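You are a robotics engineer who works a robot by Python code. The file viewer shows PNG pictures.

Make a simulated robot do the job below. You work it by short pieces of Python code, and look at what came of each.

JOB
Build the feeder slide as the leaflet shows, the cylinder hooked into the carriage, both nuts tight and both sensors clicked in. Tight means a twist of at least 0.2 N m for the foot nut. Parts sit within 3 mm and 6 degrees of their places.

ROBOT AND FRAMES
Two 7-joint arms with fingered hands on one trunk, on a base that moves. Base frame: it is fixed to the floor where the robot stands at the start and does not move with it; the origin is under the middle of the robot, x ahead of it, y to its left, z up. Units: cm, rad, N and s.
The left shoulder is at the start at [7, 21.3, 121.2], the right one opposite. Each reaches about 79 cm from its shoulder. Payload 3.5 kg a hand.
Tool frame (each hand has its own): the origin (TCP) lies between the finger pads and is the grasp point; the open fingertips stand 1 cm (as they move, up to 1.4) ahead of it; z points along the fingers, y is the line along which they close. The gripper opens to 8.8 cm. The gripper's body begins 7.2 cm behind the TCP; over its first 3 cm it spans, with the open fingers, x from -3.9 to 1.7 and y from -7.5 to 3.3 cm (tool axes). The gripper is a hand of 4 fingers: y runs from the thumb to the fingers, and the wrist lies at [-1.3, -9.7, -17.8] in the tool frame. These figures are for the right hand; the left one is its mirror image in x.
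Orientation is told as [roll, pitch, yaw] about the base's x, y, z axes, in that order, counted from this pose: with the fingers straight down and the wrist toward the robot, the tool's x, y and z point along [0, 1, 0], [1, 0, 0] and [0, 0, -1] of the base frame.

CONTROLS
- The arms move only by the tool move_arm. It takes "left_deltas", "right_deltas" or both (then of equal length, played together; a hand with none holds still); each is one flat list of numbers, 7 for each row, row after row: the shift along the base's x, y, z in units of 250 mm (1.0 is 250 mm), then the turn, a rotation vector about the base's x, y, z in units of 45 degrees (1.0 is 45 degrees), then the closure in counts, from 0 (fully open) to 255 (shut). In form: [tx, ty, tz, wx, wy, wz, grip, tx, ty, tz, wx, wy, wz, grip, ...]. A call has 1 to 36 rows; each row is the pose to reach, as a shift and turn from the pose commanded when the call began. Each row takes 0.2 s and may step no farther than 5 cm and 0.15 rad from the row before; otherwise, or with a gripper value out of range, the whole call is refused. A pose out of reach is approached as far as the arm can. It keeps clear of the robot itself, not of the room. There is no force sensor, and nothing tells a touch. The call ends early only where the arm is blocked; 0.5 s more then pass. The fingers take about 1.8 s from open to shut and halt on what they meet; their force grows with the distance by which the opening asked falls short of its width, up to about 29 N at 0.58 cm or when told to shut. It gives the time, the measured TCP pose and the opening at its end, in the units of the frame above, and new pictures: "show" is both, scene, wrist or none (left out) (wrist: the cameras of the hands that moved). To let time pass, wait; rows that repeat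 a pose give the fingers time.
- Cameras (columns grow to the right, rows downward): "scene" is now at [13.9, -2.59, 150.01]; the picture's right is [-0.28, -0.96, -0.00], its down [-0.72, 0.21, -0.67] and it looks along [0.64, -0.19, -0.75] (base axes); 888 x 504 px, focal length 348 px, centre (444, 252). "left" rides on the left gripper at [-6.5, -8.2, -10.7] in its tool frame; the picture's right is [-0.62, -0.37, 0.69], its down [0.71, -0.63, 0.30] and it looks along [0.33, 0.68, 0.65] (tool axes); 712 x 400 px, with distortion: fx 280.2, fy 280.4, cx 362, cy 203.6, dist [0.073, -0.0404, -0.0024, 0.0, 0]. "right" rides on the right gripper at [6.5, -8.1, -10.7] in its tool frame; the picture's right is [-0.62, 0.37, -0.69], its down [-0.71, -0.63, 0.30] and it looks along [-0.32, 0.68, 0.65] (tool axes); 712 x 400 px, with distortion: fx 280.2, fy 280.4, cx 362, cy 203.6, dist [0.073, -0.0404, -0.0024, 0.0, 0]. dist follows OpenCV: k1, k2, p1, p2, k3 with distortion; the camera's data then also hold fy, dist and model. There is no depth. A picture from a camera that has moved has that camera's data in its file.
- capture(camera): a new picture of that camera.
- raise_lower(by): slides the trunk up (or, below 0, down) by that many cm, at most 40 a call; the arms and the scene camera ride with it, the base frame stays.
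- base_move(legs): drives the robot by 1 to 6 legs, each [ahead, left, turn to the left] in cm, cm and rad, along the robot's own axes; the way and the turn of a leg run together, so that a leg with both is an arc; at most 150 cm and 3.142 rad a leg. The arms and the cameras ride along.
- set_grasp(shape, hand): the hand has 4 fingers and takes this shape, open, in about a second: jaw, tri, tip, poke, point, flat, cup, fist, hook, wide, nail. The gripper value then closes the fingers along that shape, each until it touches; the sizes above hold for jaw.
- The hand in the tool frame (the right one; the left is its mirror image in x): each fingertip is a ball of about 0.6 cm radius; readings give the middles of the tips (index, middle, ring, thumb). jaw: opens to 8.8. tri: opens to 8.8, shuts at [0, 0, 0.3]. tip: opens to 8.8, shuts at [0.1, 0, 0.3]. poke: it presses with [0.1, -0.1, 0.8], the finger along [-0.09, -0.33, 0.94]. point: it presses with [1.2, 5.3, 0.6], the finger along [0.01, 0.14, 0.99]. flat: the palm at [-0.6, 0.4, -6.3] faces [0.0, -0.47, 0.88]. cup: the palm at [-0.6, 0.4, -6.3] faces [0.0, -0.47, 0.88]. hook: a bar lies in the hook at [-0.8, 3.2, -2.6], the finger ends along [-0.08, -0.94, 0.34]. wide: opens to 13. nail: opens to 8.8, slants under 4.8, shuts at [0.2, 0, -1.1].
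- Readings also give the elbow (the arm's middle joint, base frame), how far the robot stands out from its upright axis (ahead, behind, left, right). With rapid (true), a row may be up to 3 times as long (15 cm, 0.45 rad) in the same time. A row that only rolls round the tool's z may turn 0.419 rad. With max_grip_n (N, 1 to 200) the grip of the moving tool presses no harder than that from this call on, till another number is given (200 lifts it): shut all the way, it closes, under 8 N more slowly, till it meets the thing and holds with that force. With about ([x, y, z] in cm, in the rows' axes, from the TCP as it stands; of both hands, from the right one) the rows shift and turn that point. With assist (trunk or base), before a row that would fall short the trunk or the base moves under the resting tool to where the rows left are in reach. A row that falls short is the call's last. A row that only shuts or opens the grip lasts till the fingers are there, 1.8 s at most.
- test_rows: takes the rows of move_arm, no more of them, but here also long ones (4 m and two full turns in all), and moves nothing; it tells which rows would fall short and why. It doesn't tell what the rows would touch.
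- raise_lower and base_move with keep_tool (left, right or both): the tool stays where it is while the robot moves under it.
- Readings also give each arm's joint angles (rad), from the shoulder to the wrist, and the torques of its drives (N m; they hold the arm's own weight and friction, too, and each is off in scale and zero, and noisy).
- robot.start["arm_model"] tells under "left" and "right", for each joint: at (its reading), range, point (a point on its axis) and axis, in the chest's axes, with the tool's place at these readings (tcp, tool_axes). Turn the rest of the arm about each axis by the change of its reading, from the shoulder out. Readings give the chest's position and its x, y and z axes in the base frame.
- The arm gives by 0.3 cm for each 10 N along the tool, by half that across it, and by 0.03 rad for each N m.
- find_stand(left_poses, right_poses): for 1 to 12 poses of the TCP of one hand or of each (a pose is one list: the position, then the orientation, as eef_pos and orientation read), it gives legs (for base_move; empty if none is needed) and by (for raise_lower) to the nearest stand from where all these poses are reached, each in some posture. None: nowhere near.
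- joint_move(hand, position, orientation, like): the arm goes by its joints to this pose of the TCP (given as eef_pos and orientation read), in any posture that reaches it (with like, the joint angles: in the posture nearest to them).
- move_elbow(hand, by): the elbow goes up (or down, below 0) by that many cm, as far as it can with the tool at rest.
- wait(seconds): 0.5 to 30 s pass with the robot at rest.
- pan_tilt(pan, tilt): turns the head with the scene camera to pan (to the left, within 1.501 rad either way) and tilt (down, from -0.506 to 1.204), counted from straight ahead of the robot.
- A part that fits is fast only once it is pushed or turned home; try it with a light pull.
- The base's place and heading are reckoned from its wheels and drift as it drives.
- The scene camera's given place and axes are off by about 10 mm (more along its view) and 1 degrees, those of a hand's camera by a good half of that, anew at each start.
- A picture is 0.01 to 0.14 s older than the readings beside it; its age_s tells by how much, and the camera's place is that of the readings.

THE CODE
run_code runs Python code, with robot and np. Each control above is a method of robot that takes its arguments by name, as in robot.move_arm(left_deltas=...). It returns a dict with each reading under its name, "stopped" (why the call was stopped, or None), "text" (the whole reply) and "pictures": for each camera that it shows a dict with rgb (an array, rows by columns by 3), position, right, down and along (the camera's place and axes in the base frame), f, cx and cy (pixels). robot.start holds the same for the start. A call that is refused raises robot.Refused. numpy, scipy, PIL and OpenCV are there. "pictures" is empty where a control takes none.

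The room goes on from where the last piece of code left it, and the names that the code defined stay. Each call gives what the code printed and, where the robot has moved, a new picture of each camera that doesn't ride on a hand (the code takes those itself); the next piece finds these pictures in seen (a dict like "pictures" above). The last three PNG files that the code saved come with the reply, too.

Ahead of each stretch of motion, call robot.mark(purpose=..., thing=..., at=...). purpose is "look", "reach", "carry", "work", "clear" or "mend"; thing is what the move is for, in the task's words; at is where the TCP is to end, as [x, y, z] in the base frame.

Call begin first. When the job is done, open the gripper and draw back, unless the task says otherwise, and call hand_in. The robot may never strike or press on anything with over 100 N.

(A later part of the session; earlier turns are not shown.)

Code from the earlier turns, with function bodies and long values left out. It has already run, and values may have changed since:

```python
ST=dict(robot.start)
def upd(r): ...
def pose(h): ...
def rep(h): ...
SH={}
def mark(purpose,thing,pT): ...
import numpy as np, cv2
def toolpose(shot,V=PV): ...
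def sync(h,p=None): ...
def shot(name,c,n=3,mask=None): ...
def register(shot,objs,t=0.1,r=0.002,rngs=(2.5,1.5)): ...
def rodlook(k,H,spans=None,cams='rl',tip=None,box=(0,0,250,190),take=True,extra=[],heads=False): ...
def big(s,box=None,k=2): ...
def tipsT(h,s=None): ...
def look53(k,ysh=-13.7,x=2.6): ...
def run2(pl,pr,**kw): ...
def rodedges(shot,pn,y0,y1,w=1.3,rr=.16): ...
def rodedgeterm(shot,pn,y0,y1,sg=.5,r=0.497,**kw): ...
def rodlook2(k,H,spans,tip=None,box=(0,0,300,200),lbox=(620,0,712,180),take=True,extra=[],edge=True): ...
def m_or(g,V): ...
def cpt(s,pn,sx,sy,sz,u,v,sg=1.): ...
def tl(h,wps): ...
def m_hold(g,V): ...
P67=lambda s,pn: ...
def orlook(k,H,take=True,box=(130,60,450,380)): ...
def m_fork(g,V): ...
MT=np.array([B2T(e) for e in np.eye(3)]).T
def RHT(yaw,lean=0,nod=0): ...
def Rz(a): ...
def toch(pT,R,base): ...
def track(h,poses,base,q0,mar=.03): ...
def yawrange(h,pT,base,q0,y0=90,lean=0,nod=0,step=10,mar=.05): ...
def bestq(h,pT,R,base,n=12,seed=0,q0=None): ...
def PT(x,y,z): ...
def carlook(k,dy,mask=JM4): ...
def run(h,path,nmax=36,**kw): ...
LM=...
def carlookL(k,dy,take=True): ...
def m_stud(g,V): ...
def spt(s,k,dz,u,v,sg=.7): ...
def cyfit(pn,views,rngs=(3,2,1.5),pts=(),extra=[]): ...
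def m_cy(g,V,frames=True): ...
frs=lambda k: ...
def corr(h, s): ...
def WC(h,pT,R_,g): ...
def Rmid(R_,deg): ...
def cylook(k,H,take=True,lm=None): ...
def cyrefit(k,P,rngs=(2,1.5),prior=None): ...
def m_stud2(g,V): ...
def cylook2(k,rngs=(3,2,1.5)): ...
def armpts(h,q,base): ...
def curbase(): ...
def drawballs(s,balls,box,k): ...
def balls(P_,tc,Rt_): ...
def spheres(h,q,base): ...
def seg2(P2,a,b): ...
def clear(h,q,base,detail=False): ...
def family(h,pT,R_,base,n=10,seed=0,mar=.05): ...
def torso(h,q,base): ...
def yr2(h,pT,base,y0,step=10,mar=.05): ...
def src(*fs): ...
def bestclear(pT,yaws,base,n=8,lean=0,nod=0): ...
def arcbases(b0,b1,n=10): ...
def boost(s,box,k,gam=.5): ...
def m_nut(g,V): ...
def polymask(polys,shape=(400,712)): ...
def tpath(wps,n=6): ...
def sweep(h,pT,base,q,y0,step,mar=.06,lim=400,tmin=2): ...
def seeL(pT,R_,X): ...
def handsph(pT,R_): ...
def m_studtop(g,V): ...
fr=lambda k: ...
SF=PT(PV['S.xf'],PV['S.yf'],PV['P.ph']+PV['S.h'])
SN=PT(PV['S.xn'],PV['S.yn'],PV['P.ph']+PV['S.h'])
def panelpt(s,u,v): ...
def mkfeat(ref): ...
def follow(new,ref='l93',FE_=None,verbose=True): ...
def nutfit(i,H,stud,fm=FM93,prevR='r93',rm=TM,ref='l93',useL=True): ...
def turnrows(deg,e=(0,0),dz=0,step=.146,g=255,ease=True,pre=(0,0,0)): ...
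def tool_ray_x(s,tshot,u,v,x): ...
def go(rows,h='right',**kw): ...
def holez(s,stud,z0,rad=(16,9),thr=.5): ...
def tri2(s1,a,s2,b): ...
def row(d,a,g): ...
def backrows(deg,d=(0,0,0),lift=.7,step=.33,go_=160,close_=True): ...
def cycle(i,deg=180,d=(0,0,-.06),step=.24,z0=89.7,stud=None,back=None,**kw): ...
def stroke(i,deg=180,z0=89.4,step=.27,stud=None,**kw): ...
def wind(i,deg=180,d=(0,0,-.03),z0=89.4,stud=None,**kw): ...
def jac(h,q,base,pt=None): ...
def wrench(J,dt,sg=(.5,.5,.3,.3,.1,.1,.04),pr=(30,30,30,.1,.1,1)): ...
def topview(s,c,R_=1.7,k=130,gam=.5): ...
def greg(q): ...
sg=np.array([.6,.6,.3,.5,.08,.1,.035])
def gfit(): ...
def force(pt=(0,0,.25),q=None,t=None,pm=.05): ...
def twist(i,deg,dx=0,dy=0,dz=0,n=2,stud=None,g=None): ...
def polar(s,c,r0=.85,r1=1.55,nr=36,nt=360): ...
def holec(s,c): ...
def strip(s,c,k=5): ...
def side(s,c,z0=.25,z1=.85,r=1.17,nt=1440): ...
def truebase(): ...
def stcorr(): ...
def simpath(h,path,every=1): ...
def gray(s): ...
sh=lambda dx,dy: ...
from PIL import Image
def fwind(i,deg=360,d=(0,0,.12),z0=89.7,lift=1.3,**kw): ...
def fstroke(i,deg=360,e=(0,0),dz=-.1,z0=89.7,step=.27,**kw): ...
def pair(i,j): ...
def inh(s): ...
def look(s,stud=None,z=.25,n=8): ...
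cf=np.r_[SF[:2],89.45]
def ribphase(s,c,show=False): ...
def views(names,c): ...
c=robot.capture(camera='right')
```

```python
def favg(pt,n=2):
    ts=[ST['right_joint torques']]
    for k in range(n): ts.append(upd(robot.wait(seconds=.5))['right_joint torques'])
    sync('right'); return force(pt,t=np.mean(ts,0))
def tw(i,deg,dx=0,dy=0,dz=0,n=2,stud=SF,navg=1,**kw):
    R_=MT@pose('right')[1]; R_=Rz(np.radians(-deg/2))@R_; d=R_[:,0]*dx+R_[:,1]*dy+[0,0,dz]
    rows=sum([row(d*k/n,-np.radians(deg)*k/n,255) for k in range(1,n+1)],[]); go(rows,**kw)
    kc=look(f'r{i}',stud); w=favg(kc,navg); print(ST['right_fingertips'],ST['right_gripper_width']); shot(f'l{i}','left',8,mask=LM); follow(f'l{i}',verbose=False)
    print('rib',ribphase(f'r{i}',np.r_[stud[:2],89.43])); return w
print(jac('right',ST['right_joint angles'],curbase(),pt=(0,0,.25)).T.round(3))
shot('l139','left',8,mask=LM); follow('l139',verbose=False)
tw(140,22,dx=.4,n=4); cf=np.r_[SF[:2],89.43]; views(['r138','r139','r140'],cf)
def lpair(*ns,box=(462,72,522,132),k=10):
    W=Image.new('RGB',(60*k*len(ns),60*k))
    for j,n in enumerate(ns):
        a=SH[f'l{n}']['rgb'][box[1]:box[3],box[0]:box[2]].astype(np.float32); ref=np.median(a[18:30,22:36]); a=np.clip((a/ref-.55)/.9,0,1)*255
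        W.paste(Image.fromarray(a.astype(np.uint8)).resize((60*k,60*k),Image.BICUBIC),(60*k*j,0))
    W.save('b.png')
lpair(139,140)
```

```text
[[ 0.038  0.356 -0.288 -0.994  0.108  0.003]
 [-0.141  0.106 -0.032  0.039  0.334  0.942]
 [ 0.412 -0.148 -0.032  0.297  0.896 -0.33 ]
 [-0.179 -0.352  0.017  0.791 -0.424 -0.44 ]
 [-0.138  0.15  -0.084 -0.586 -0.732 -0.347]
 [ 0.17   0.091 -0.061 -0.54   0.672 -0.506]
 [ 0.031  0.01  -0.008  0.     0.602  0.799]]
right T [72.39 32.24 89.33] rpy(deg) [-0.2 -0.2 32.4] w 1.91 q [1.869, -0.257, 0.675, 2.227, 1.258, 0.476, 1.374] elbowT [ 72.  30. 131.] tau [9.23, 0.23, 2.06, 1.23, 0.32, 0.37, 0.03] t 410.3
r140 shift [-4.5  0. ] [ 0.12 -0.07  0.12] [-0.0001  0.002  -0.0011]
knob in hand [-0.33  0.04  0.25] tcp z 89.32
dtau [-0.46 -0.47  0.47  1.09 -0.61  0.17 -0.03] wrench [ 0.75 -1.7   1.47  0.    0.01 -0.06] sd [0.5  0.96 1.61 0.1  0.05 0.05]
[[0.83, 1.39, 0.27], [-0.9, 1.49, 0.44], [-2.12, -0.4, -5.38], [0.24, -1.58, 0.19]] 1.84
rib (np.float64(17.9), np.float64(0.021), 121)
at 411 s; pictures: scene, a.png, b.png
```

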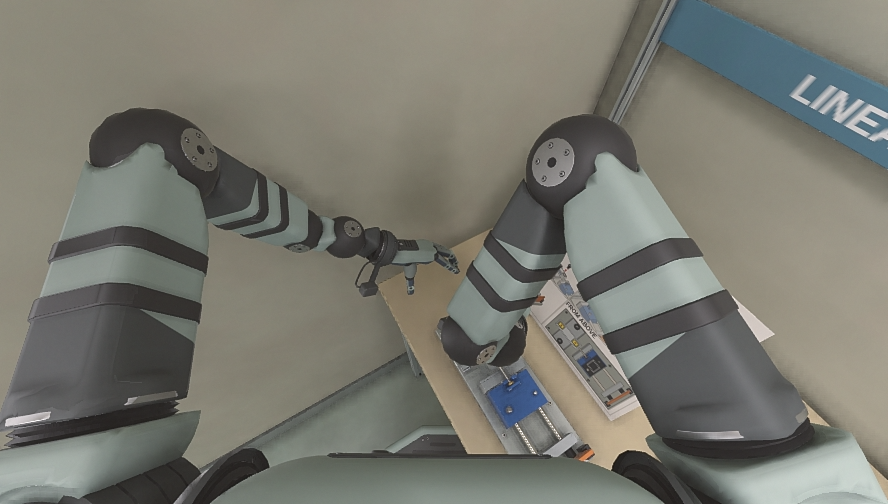

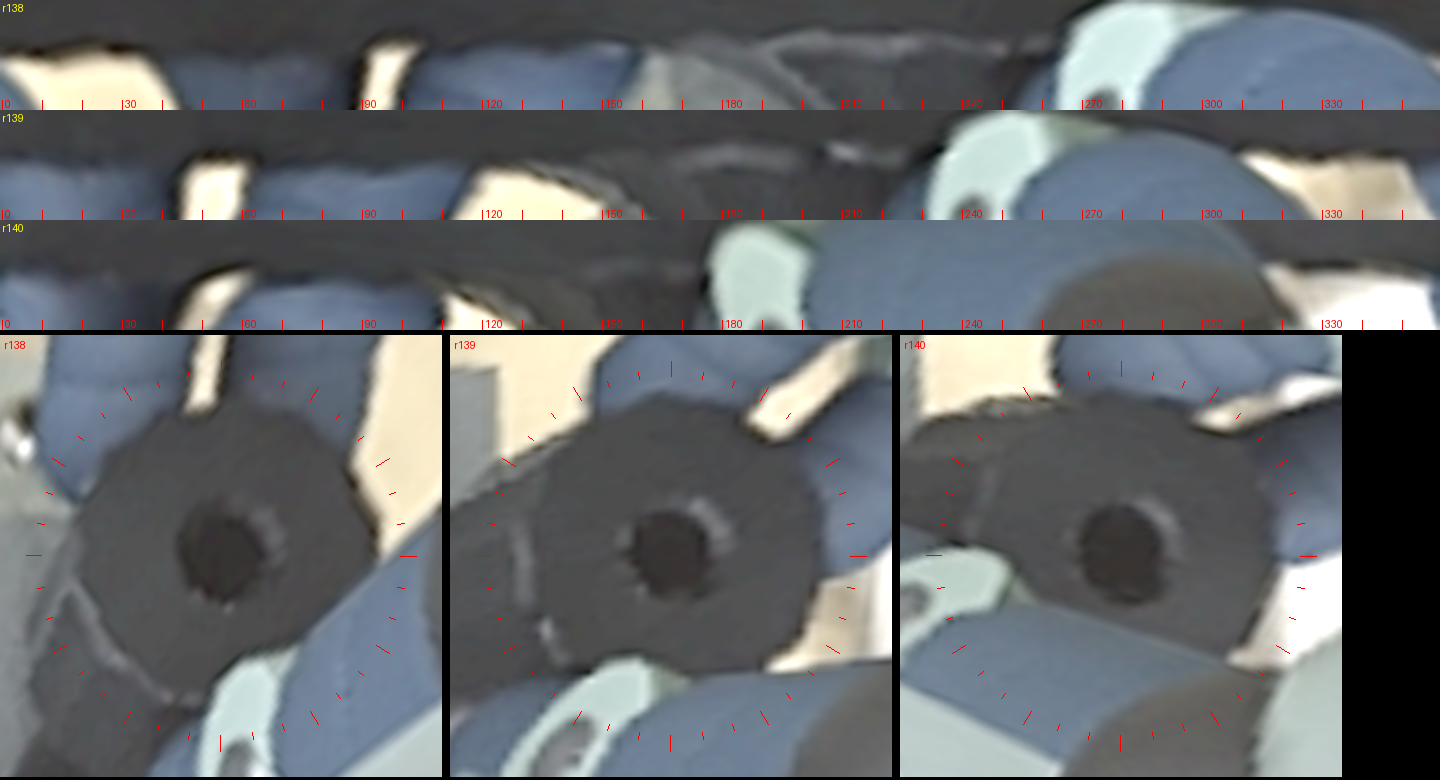

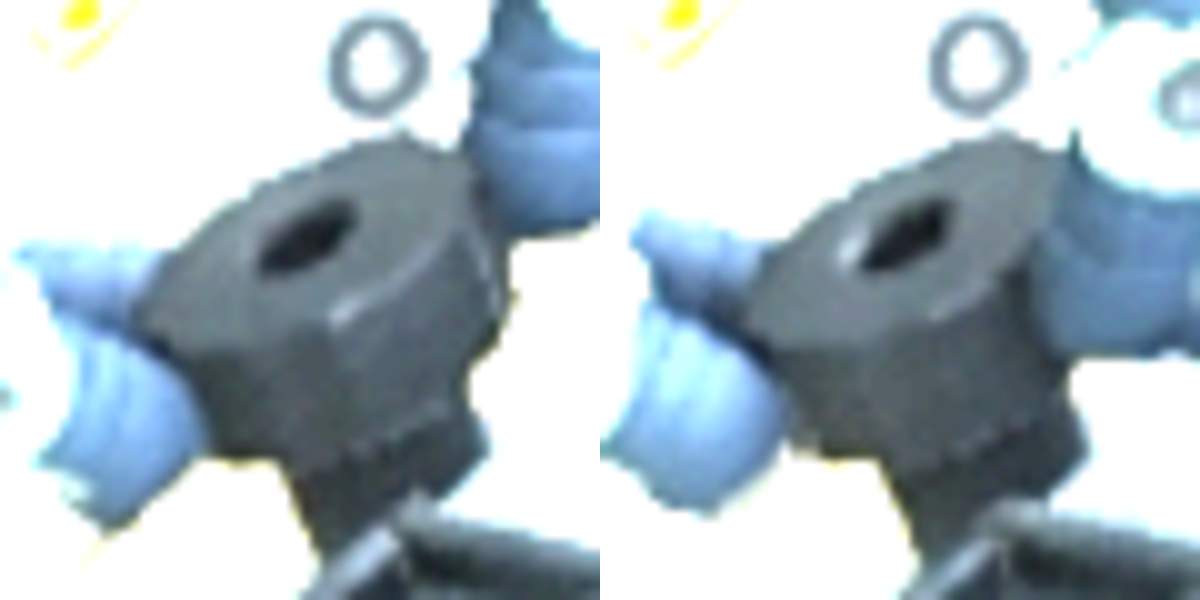

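```python
def tw(i,deg,kx=0,ky=0,dx=0,dy=0,dz=0,n=2,stud=SF,navg=1,**kw):
    # twist about the point (kx,ky) of the tool frame, plus shift in tool axes
    R0_=MT@pose('right')[1]; e=R0_[:,0]*kx+R0_[:,1]*ky; R_=Rz(np.radians(-deg/2))@R0_; d=R_[:,0]*dx+R_[:,1]*dy+[0,0,dz]
    rows=sum([row(d*k/n+(np.eye(3)-Rz(-np.radians(deg)*k/n))@e,-np.radians(deg)*k/n,255) for k in range(1,n+1)],[]); go(rows,**kw); print(ST['right_fingertips'],ST['right_gripper_width'])
    kc=look(f'r{i}',stud); w=favg(kc,navg); print(ST['right_fingertips'],ST['right_gripper_width'],ST['right_joint torques']); shot(f'l{i}','left',8,mask=LM); follow(f'l{i}',verbose=False)
    print('rib',ribphase(f'r{i}',np.r_[stud[:2],89.43])); return w
tw(141,13,kx=-.33,n=2); views(['r139','r140','r141'],cf); lpair(140,141)
```

```text
right T [72.61 32.3  89.3 ] rpy(deg) [-0.3 -0.3 19.7] w 1.81 q [1.861, -0.267, 0.714, 2.15, 1.288, 0.298, 1.499] elbowT [ 72.  30. 131.] tau [9.07, 0.15, 2.41, 1.86, 0.31, -0.1, 0.04] t 411.6
[[0.75, 1.43, 0.44], [-0.69, 1.61, 0.39], [-2.1, -0.43, -5.31], [0.02, -1.71, 0.23]] 1.81
r141 shift [-1.5 -2. ] [-0.01 -0.08  0.04] [-0.0005 -0.0011 -0.0029]
knob in hand [-0.32  0.01  0.25] tcp z 89.21
dtau [-1.14 -0.55  0.45  1.64 -0.57 -0.19 -0.03] wrench [-1.19 -2.4   0.43 -0.01  0.01  0.02] sd [0.52 0.83 1.44 0.1  0.05 0.05]
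[[0.71, 1.34, 0.21], [-0.78, 1.61, 0.45], [-2.1, -0.37, -5.43], [0.02, -1.71, 0.23]] 1.94 [9.11, 0.89, 2.35, 1.7, 0.28, -0.11, 0.01]
rib (np.float64(18.2), np.float64(0.025), 132)
at 412 s; pictures: scene, a.png, b.png
```

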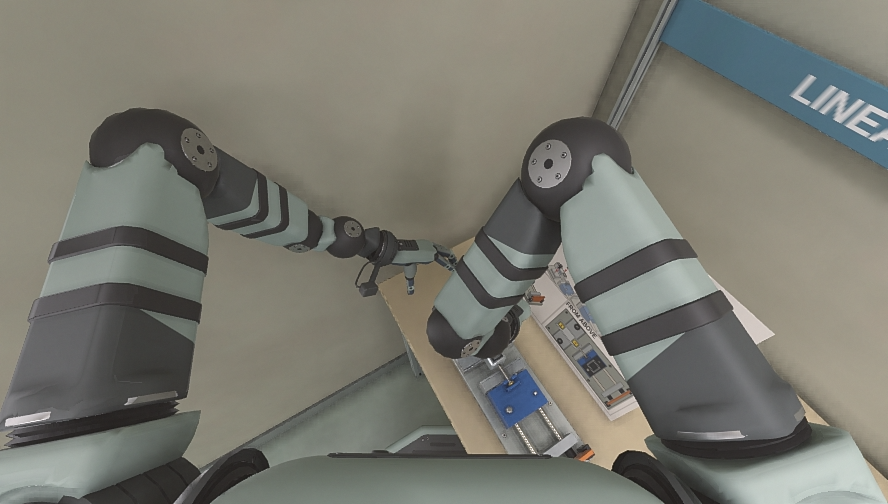

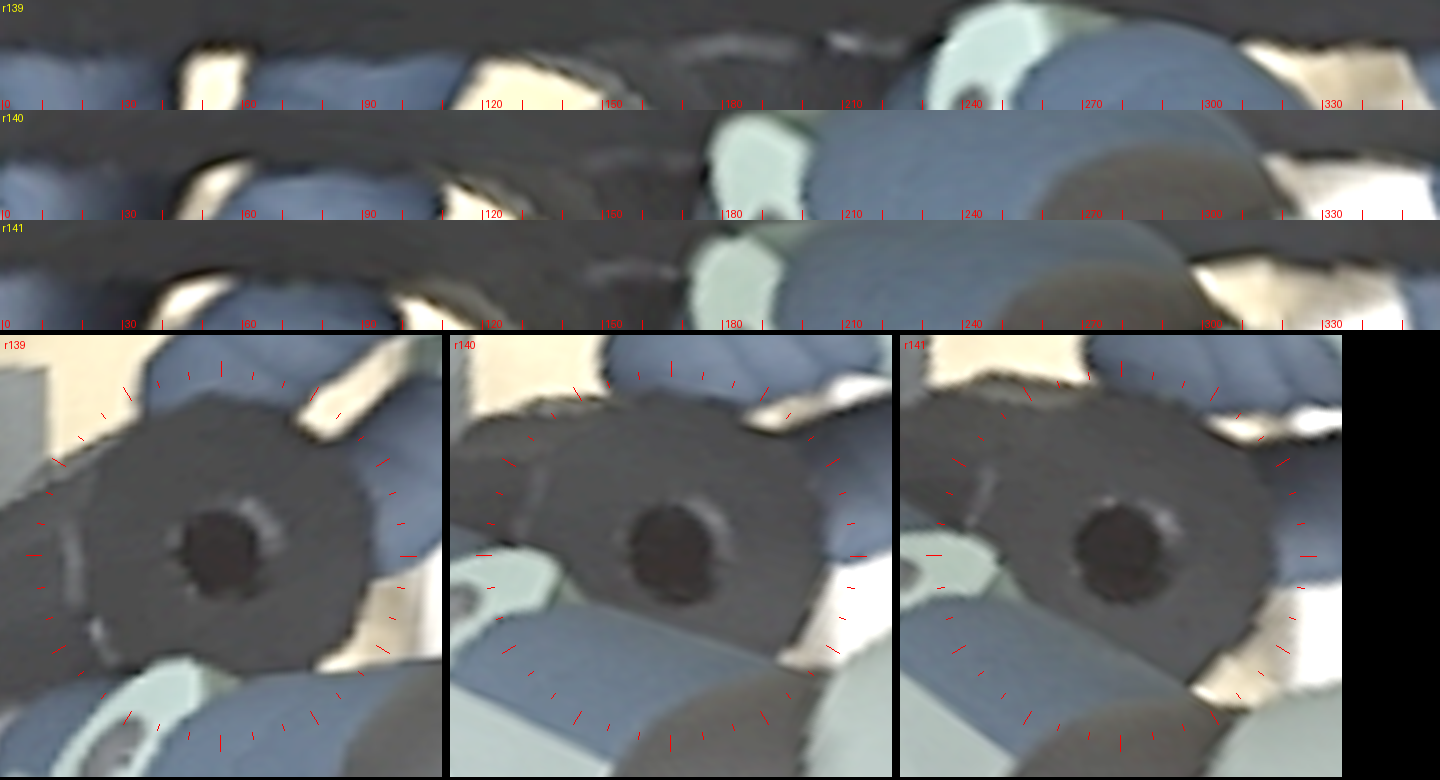

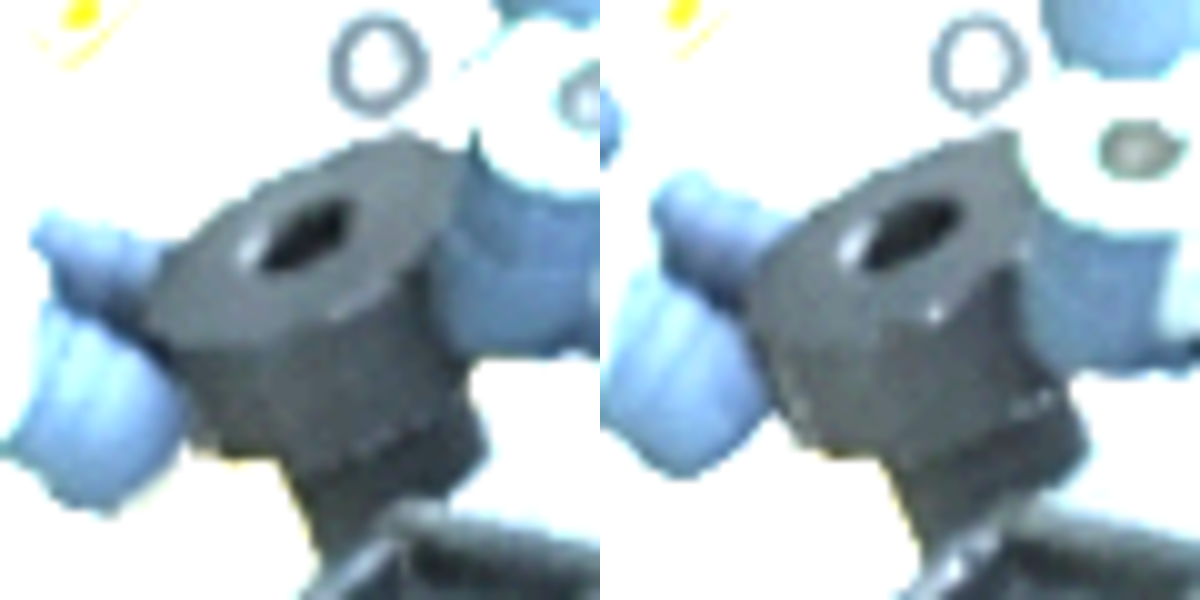

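```python
mark('work','foot nut 2 (tighten)',SF+[0,0,1.2])
tw(142,5,kx=-.32,dx=-.35,n=3,max_grip_n=15); views(['r140','r141','r142'],cf); lpair(141,142)
```

```text
right T [72.62 32.06 89.27] rpy(deg) [-0.3 -0.3 14.6] w 1.74 q [1.85, -0.253, 0.738, 2.131, 1.316, 0.241, 1.548] elbowT [ 72.  30. 130.] tau [8.5, 0.69, 1.81, 2.48, 0.44, -0.93, 0.0] t 412.9
[[0.83, 1.3, 0.3], [-0.7, 1.54, 0.4], [-2.04, -0.35, -5.51], [0.02, -1.6, 0.13]] 1.74
r142 shift [-2. -1.] [ 0.   -0.06  0.1 ] [0.003  0.0007 0.0045]
knob in hand [-0.1   0.07  0.25] tcp z 89.23
dtau [-1.63 -0.39 -0.29  2.58 -0.45 -0.99 -0.08] wrench [-4.97 -2.33 -0.33 -0.    0.01  0.09] sd [0.53 0.8  1.39 0.1  0.05 0.05]
[[0.83, 1.3, 0.3], [-0.7, 1.54, 0.4], [-2.06, -0.36, -5.51], [0.02, -1.6, 0.13]] 1.75 [8.83, 0.57, 1.78, 2.86, 0.41, -0.91, -0.06]
rib (np.float64(19.8), np.float64(0.018), 139)
at 413 s; pictures: scene, a.png, b.png
```

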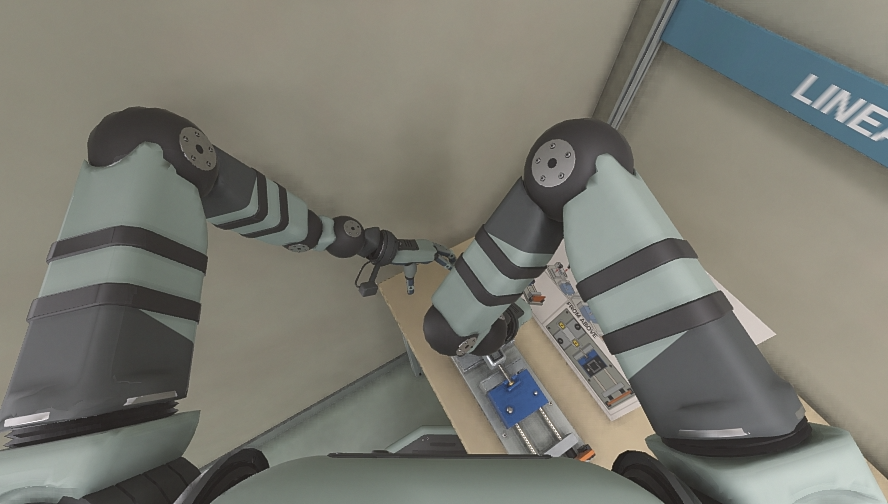

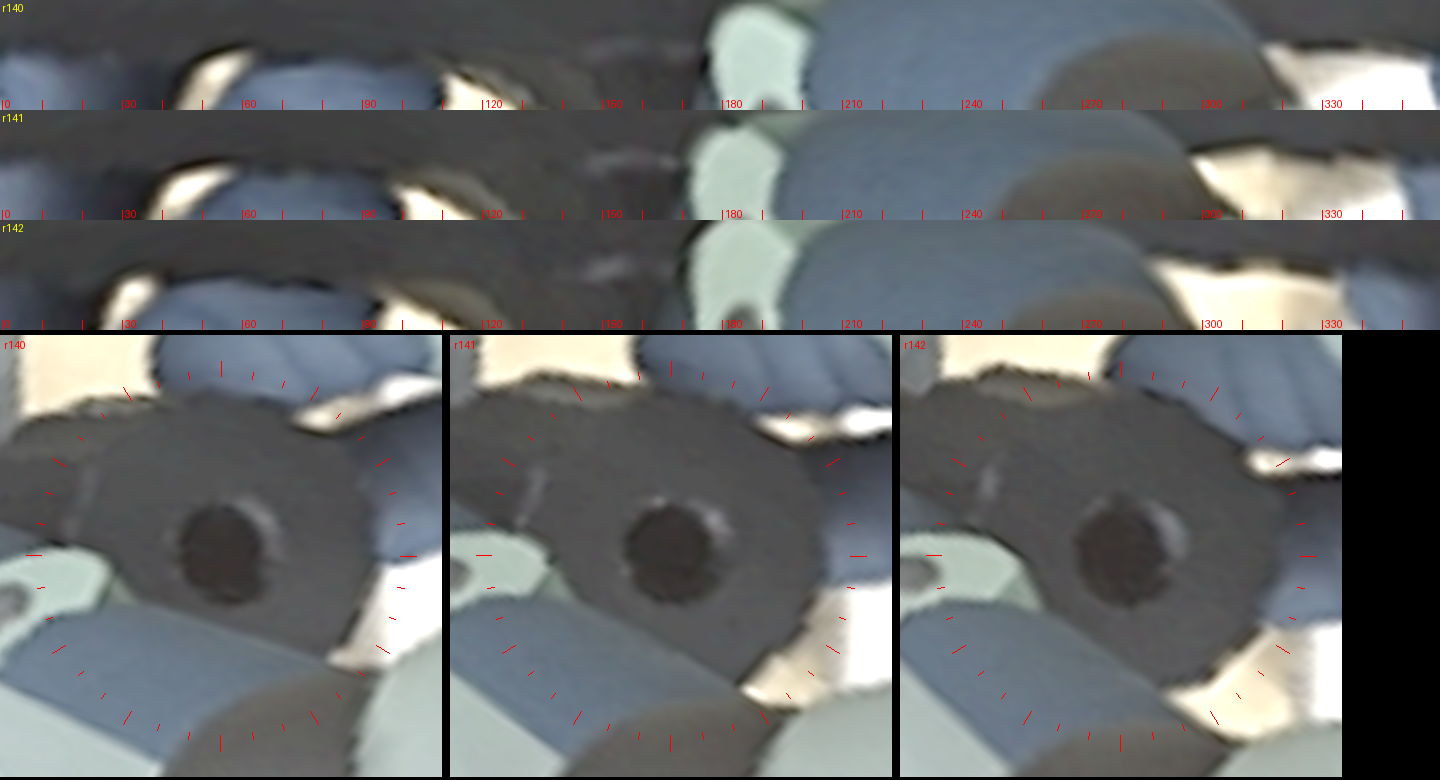

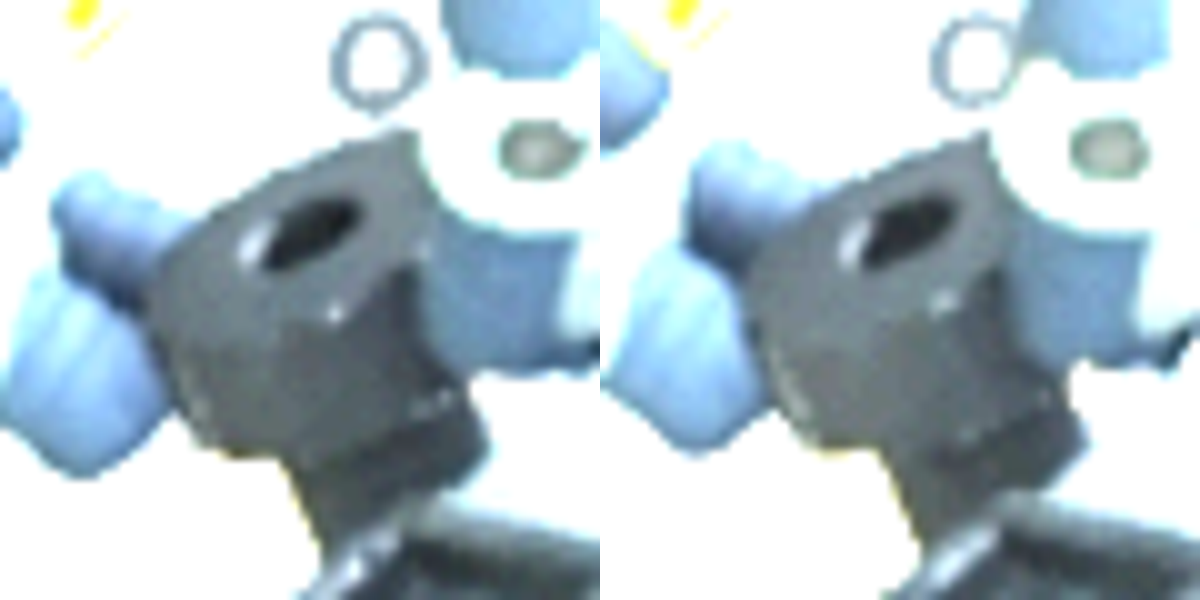

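```python
go(row((0,0,0),0,255)*3,max_grip_n=29); print(ST['right_fingertips'],ST['right_gripper_width'])
kc=look('r143',SF); force(kc)
tw(144,2,kx=kc[0],dx=-.35,n=2); views(['r142','r143','r144'],cf); lpair(142,144)
```

```text
right T [72.59 31.82 89.18] rpy(deg) [-0.3 -0.4 14.6] w 1.28 q [1.848, -0.255, 0.738, 2.131, 1.316, 0.239, 1.55] elbowT [ 72.  30. 131.] tau [9.42, 1.03, 1.81, 1.34, 0.69, -0.39, -0.03] t 414.3
[[1.21, 1.12, 0.32], [-0.63, 1.3, 0.27], [-2.06, -0.36, -5.51], [0.29, -1.44, 0.22]] 1.28
r143 shift [-3.   1.5] [ 0.08 -0.    0.1 ] [-0.0034 -0.0007 -0.0021]
knob in hand [0.09 0.07 0.25] tcp z 89.16
dtau [-0.87  0.02 -0.28  1.24 -0.18 -0.46 -0.08] wrench [-2.42 -0.7   0.37  0.    0.01 -0.  ] sd [0.53 0.8  1.39 0.1  0.05 0.05]
right T [72.66 31.76 89.22] rpy(deg) [-0.3 -0.1 12.8] w 1.23 q [1.848, -0.25, 0.744, 2.129, 1.318, 0.223, 1.569] elbowT [ 73.  30. 130.] tau [9.93, 1.52, 1.38, 3.44, 0.79, -1.36, -0.02] t 414.9
[[1.23, 0.95, 0.27], [-0.68, 1.44, 0.28], [-2.06, -0.36, -5.51], [0.26, -1.36, 0.22]] 1.23
r144 shift [0. 0.] [-0.02  0.04  0.07] [-0.0028 -0.0019  0.0034]
knob in hand [0.11 0.11 0.25] tcp z 89.16
dtau [-1.08  0.26 -0.89  3.45 -0.12 -1.44 -0.1 ] wrench [-7.24 -1.74 -2.21  0.02  0.01  0.13] sd [0.54 0.79 1.38 0.1  0.05 0.05]
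[[1.23, 0.95, 0.27], [-0.68, 1.44, 0.28], [-2.06, -0.36, -5.51], [0.26, -1.36, 0.22]] 1.23 [8.53, 1.0, 1.08, 3.62, 0.71, -1.39, -0.08]
rib (np.float64(14.3), np.float64(0.018), 144)
at 415 s; pictures: scene, a.png, b.png
```

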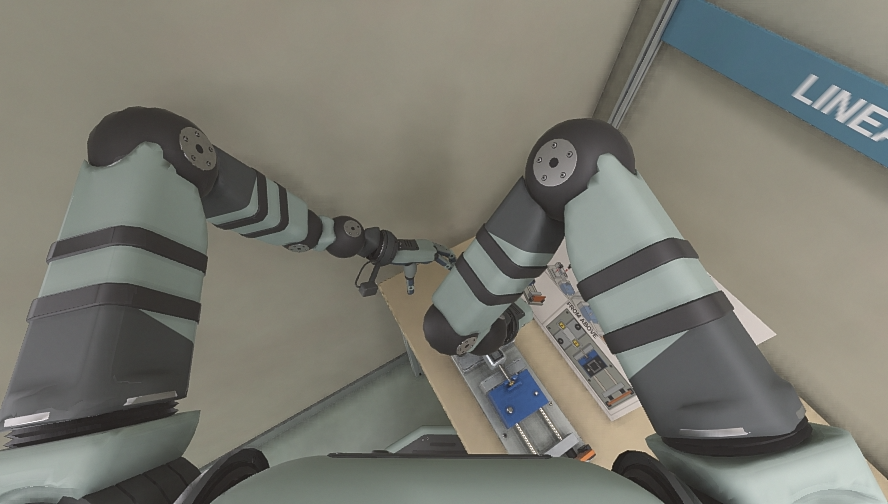

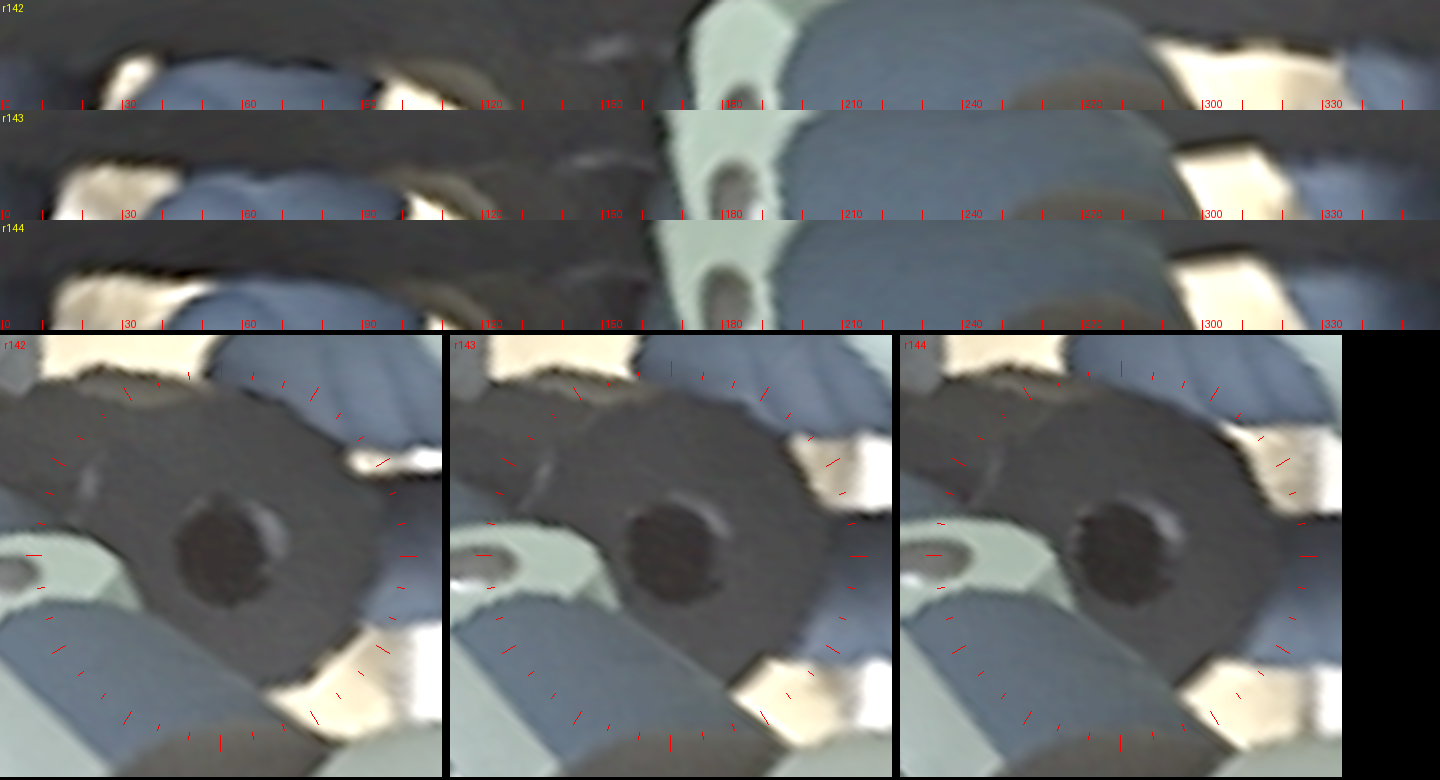

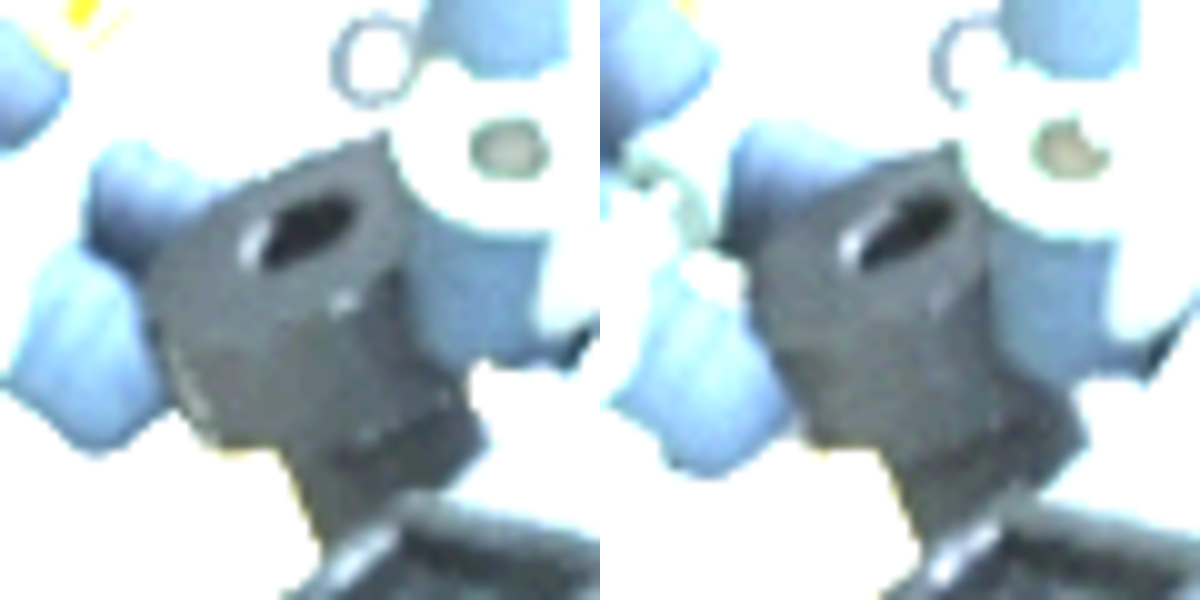

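```python
tw(145,5,kx=.1,dx=-.3,n=2); views(['r143','r144','r145'],cf); lpair(144,145)
```

```text
right T [72.63 31.9  89.32] rpy(deg) [ 0.2 -0.3  7.6] w 1.2 q [1.883, -0.279, 0.73, 2.119, 1.272, 0.143, 1.639] elbowT [ 71.  30. 131.] tau [7.5, 1.52, 0.22, 6.3, 1.08, -2.8, -0.16] t 416.3
[[1.07, 1.3, 0.4], [-0.68, 1.3, 0.34], [-2.06, -0.36, -5.51], [0.3, -1.45, 0.29]] 1.2
r145 shift [-3.  -1.5] [ 0.01 -0.12  0.06] [ 0.0008  0.0015 -0.0011]
knob in hand [0.12 0.1  0.25] tcp z 89.25
dtau [-2.28  0.02 -1.29  5.01  0.1  -2.13 -0.21] wrench [-10.92  -1.06  -3.67   0.     0.02   0.1 ] sd [0.54 0.77 1.37 0.1  0.05 0.05]
[[0.31, 1.4, 0.34], [-0.72, 1.14, 0.39], [-2.06, -0.36, -5.51], [0.51, -1.48, 0.22]] 1.36 [8.5, 0.99, 1.1, 3.64, 0.87, -1.38, -0.15]
rib (np.float64(8.8), np.float64(0.016), 129)
at 417 s; pictures: scene, a.png, b.png
```

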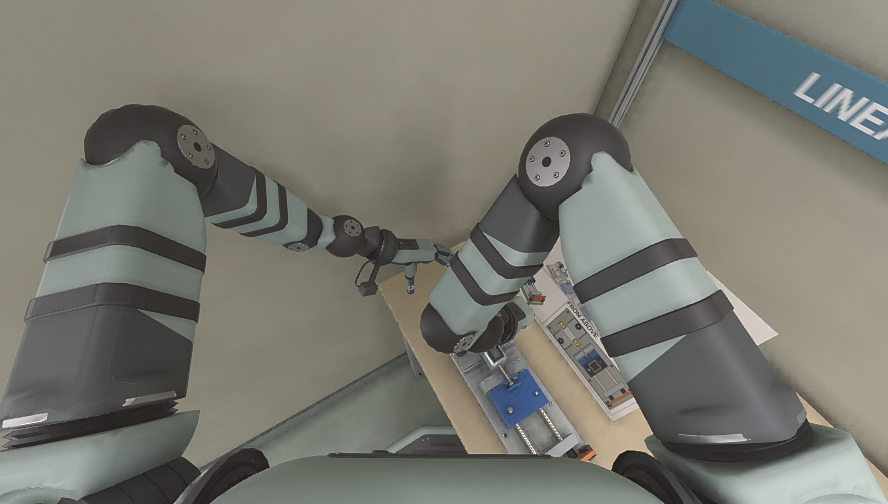

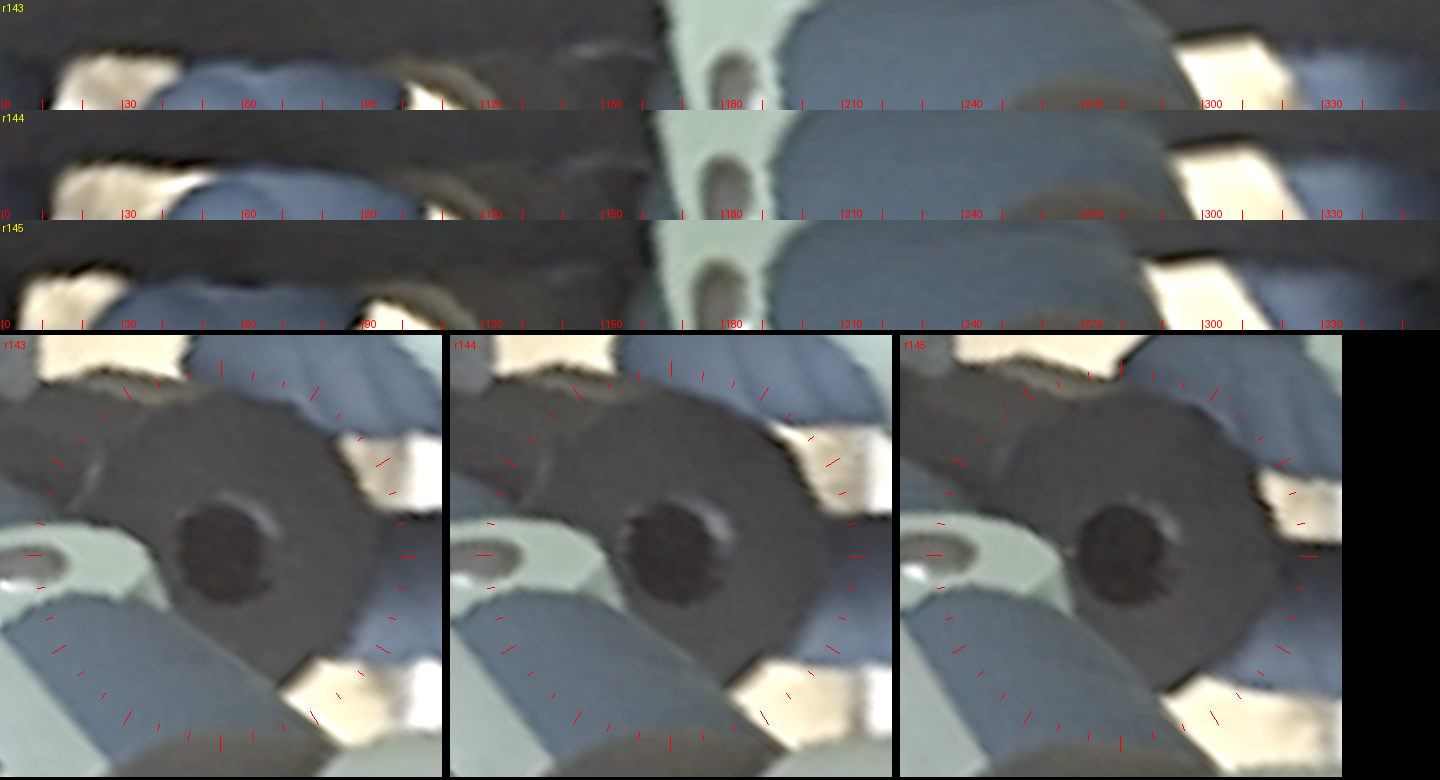

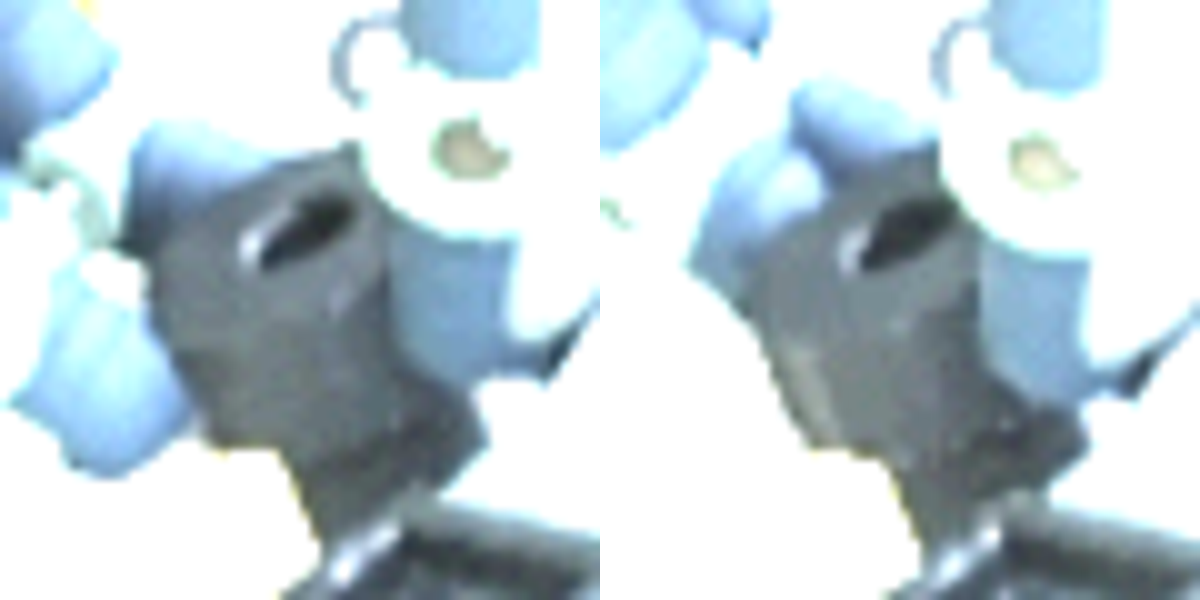

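```python
kc=look('r146',SF); force(kc); print(ribphase('r146',cf),ribphase('r143',cf)); sync('right'); rep('right'); views(['r141','r144','r145','r146'],cf)
SH['l146']=SH['l145']; lpair(139,146)
```

```text
r146 shift [-1.   0.5] [ 0.03  0.01 -0.01] [-0.0001  0.002   0.0005]
knob in hand [0.4  0.02 0.25] tcp z 89.16
dtau [-1.78 -0.25 -0.85  3.68 -0.01 -1.42 -0.2 ] wrench [-7.6  -0.87 -2.13 -0.    0.02  0.01] sd [0.54 0.77 1.37 0.1  0.05 0.05]
(np.float64(8.0), np.float64(0.018), 126) (np.float64(14.8), np.float64(0.017), 139)
right T [72.71 31.52 89.3 ] rpy(deg) [-0.1 -0.4  7.4] w 1.36 q [1.881, -0.279, 0.728, 2.117, 1.272, 0.141, 1.637] elbowT [ 71.  30. 131.] tau [8.5, 0.99, 1.1, 3.64, 0.87, -1.38, -0.15] t 416.8
at 417 s; pictures: a.png, b.png
```

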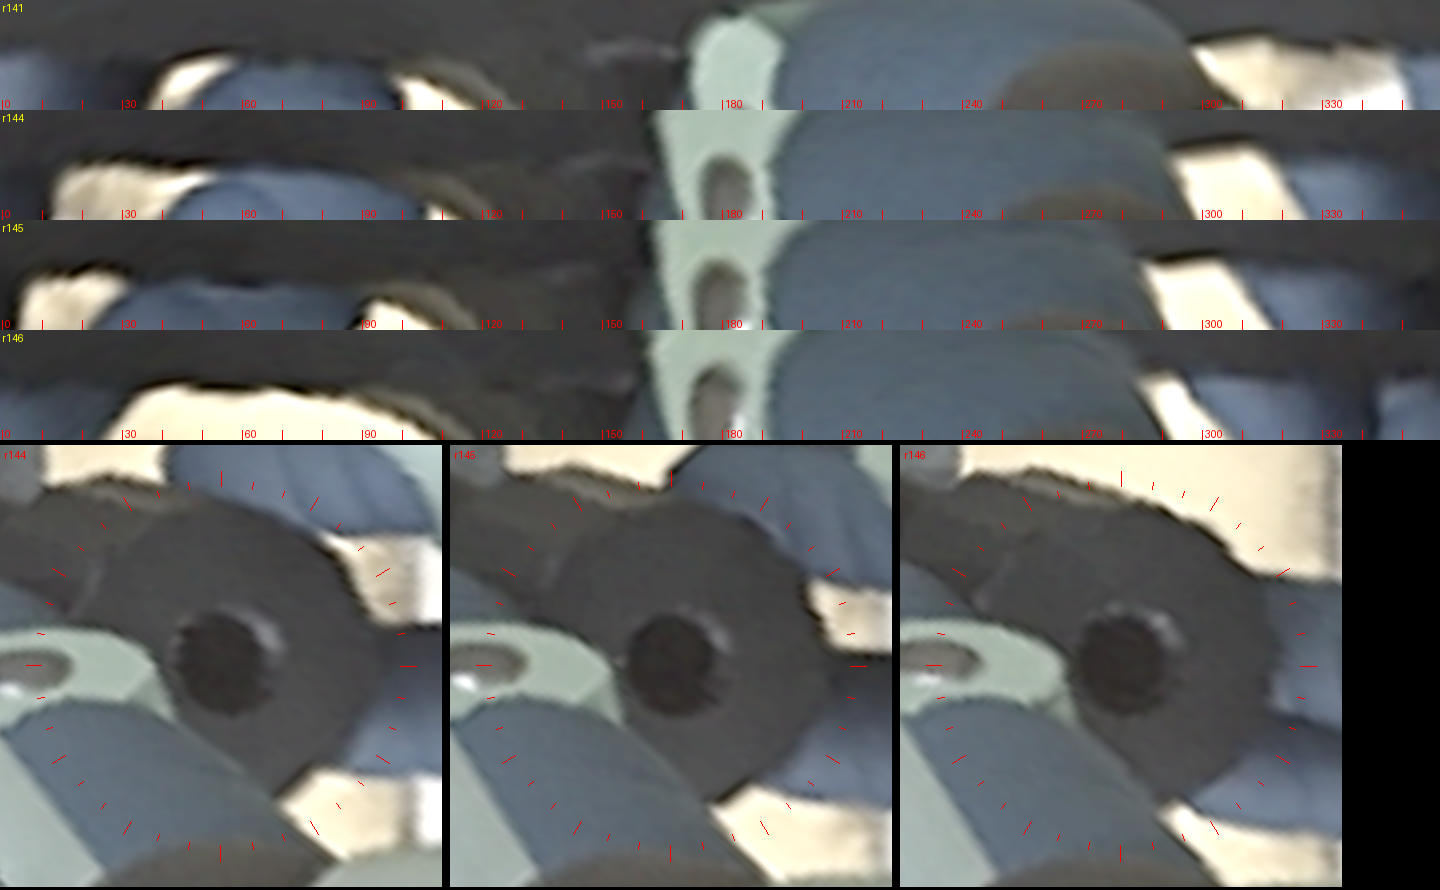

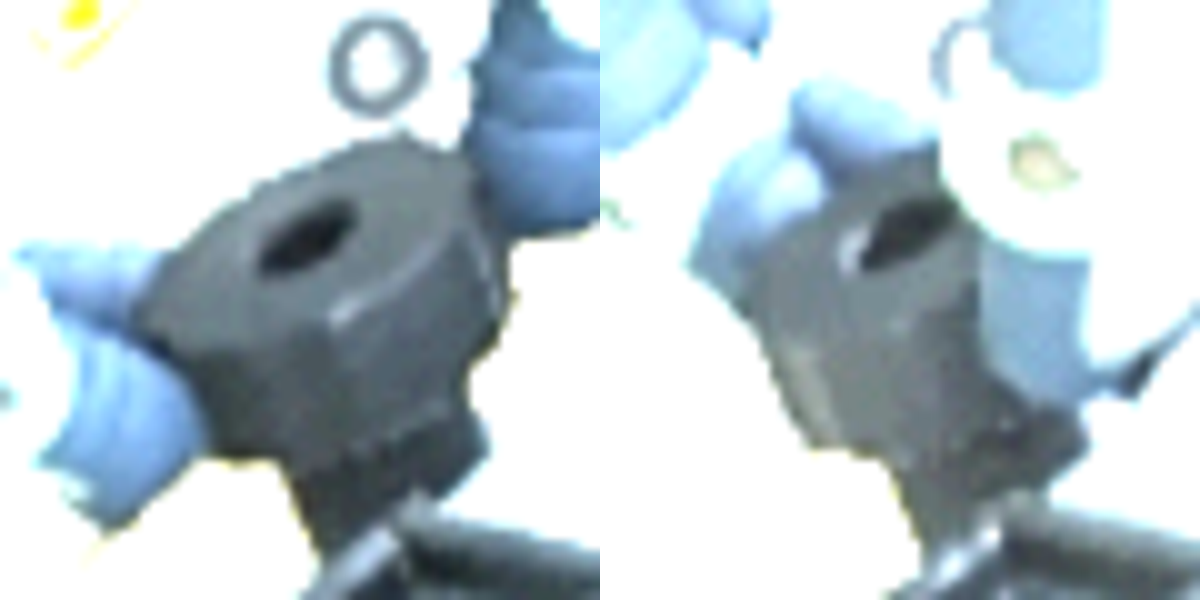

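```python
force((.12,.1,.25),q=[1.883,-0.279,0.73,2.119,1.272,0.143,1.639],t=[7.5,1.52,0.22,6.3,1.08,-2.8,-0.16])
import re
ks=[k for k in SH if re.match(r'r(9[4-9]|1[01]\d|12[0-2])',k)]
for k in ks:
    Rt,ot=toolpose(k); yaw=np.degrees(np.arctan2(Rt[1,1],Rt[0,1]))%360; t=np.array(SH[k]['tips']); kc=Rt.T@(np.r_[SN[:2],ot[2]]-ot)
    rp=ribphase(k,np.r_[SN[:2],89.435]) if np.linalg.norm(kc[:2])<2.5 and ot[2]<92 else None
    print(k,round(yaw),'z',ot[2].round(2),'knob',kc[:2].round(2),t[[0,1,3],:2].tolist(),None if rp is None else [float(x) for x in rp])
```

```text
dtau [-2.77  0.27 -1.73  6.34  0.2  -2.84 -0.21] wrench [-14.28  -1.28  -5.32   0.     0.02   0.2 ] sd [0.54 0.77 1.37 0.1  0.05 0.05]
r94 244 z 91.0 knob [-0.05  0.07] [[0.75, 1.38], [-0.64, 1.48], [-0.03, -1.54]] [0.3, 0.046, 44.0]
r95 244 z 90.44 knob [-0.14  0.05] [[0.68, 1.39], [-0.7, 1.31], [0.21, -1.56]] [16.4, 0.035, 41.0]
r96 244 z 89.9 knob [-0.08 -0.05] [[0.68, 1.39], [-0.8, 1.39], [0.06, -1.48]] [10.4, 0.038, 37.0]
r97 244 z 89.48 knob [-0.09  0.12] [[0.68, 1.39], [-0.8, 1.39], [0.03, -1.45]] [9.3, 0.009, 89.0]
r98 79 z 89.32 knob [-0.21  0.09] [[0.68, 1.39], [-0.78, 1.54], [-0.05, -1.48]] [24.6, 0.013, 184.0]
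r99 254 z 89.45 knob [-0.03 -0.01] [[0.78, 1.28], [-0.76, 1.41], [0.04, -1.65]] [24.6, 0.021, 90.0]
r100a 74 z 89.26 knob [-0.09  0.08] [[0.78, 1.28], [-0.82, 1.24], [0.04, -1.65]] [20.5, 0.009, 194.0]
r100 254 z 89.29 knob [ 0.07 -0.  ] [[0.73, 1.52], [-0.84, 1.41], [0.03, -1.74]] [22.1, 0.011, 93.0]
r101a 74 z 89.4 knob [-0.11  0.14] [[0.83, 1.39], [-0.84, 1.41], [-0.1, -1.61]] [19.5, 0.023, 195.0]
r101 254 z 89.4 knob [0.02 0.01] [[0.8, 1.29], [-0.62, 1.35], [0.02, -1.71]] [21.1, 0.017, 90.0]
r102a 74 z 89.29 knob [-0.04 -0.  ] [[0.69, 1.3], [-0.62, 1.35], [0.02, -1.71]] [21.1, 0.014, 200.0]
r102 254 z 89.41 knob [0.04 0.01] [[0.85, 1.23], [-0.7, 1.43], [0.02, -1.71]] [19.7, 0.02, 91.0]
r103a 74 z 89.36 knob [-0.08  0.05] [[0.85, 1.23], [-0.81, 1.21], [0.06, -1.59]] [18.6, 0.013, 200.0]
r103 254 z 89.33 knob [ 0.03 -0.1 ] [[0.71, 1.27], [-0.67, 1.36], [-0.02, -1.79]] [20.6, 0.016, 101.0]
r104a 74 z 89.1 knob [-0.17 -0.04] [[0.86, 1.32], [-0.66, 1.21], [0.05, -1.69]] [18.6, 0.016, 185.0]
r104 254 z 89.3 knob [-0.04  0.04] [[0.7, 1.56], [-0.66, 1.5], [0.02, -1.64]] [21.3, 0.022, 92.0]
r105a 74 z 89.32 knob [-0.04  0.1 ] [[0.81, 1.4], [-0.78, 1.39], [-0.09, -1.46]] [20.7, 0.011, 199.0]
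r105 254 z 89.25 knob [-0.08  0.12] [[0.81, 1.4], [-0.84, 1.42], [-0.02, -1.51]] [20.4, 0.019, 85.0]
r106a 74 z 89.32 knob [-0.12  0.08] [[0.71, 1.38], [-0.83, 1.42], [-0.02, -1.51]] [15.3, 0.011, 194.0]
r106 254 z 89.17 knob [0.03 0.04] [[0.84, 1.45], [-0.72, 1.34], [-0.07, -1.64]] [22.3, 0.026, 96.0]
r107a 74 z 89.33 knob [-0.65  0.  ] [[0.7, 0.93], [-0.69, 1.6], [0.44, -1.26]] [4.7, 0.031, 39.0]
r108o 149 z 89.2 knob [0.02 0.16] [[0.75, 2.16], [-0.67, 2.22], [0.0, -2.32]] [20.3, 0.018, 225.0]
r109 149 z 89.22 knob [0.13 0.11] [[1.35, 0.94], [-0.88, 1.35], [0.06, -1.41]] [18.5, 0.008, 154.0]
r110 124 z 89.19 knob [ 0.55 -0.1 ] [[0.43, 1.27], [-0.5, 1.05], [-0.2, -1.52]] [19.8, 0.007, 174.0]
r111 112 z 89.0 knob [0.86 0.19] [[0.29, 1.55], [-0.75, -0.1], [-0.19, -0.88]] [17.2, 0.014, 200.0]
r112 148 z 89.26 knob [0.03 0.05] [[0.66, 2.31], [-0.66, 2.32], [0.01, -2.3]] [19.9, 0.016, 243.0]
r113 149 z 89.28 knob [-0.01  0.07] [[0.71, 1.48], [-0.83, 1.39], [0.01, -1.63]] [19.2, 0.02, 156.0]
r114 149 z 89.3 knob [0.01 0.04] [[0.82, 1.25], [-0.83, 1.39], [-0.01, -1.48]] [20.4, 0.016, 178.0]
r115 137 z 89.13 knob [-0.09  0.05] [[0.68, 1.3], [-0.71, 1.36], [-0.43, -1.51]] [17.8, 0.014, 149.0]
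r116 127 z 89.12 knob [ 0.05 -0.03] [[0.76, 1.44], [-0.61, 1.34], [-0.31, -1.49]] [17.7, 0.018, 191.0]
r117 127 z 89.03 knob [-0.11  0.01] [[0.78, 2.14], [-0.68, 2.07], [-0.07, -2.22]] [19.9, 0.016, 221.0]
r118 127 z 88.96 knob [-0.6 -0. ] [[0.61, 0.81], [-0.8, 1.49], [0.43, -1.15]] [5.1, 0.013, 49.0]
r119 116 z 89.2 knob [-0.48 -0.4 ] [[0.76, 0.56], [-0.99, 1.01], [1.05, 0.14]] [7.7, 0.014, 77.0]
r120 115 z 88.98 knob [ 0.05 -0.  ] [[0.73, 2.22], [-0.69, 2.22], [-0.03, -2.48]] [18.7, 0.018, 242.0]
r121 90 z 104.11 knob [44.96  0.55] [[0.81, 2.54], [-0.64, 2.57], [0.0, -2.58]] None
r122 90 z 88.34 knob [44.36  0.27] [[0.81, 2.54], [-0.69, 2.48], [0.0, -2.58]] None
at 417 s; pictures: none, as the robot has not moved
```

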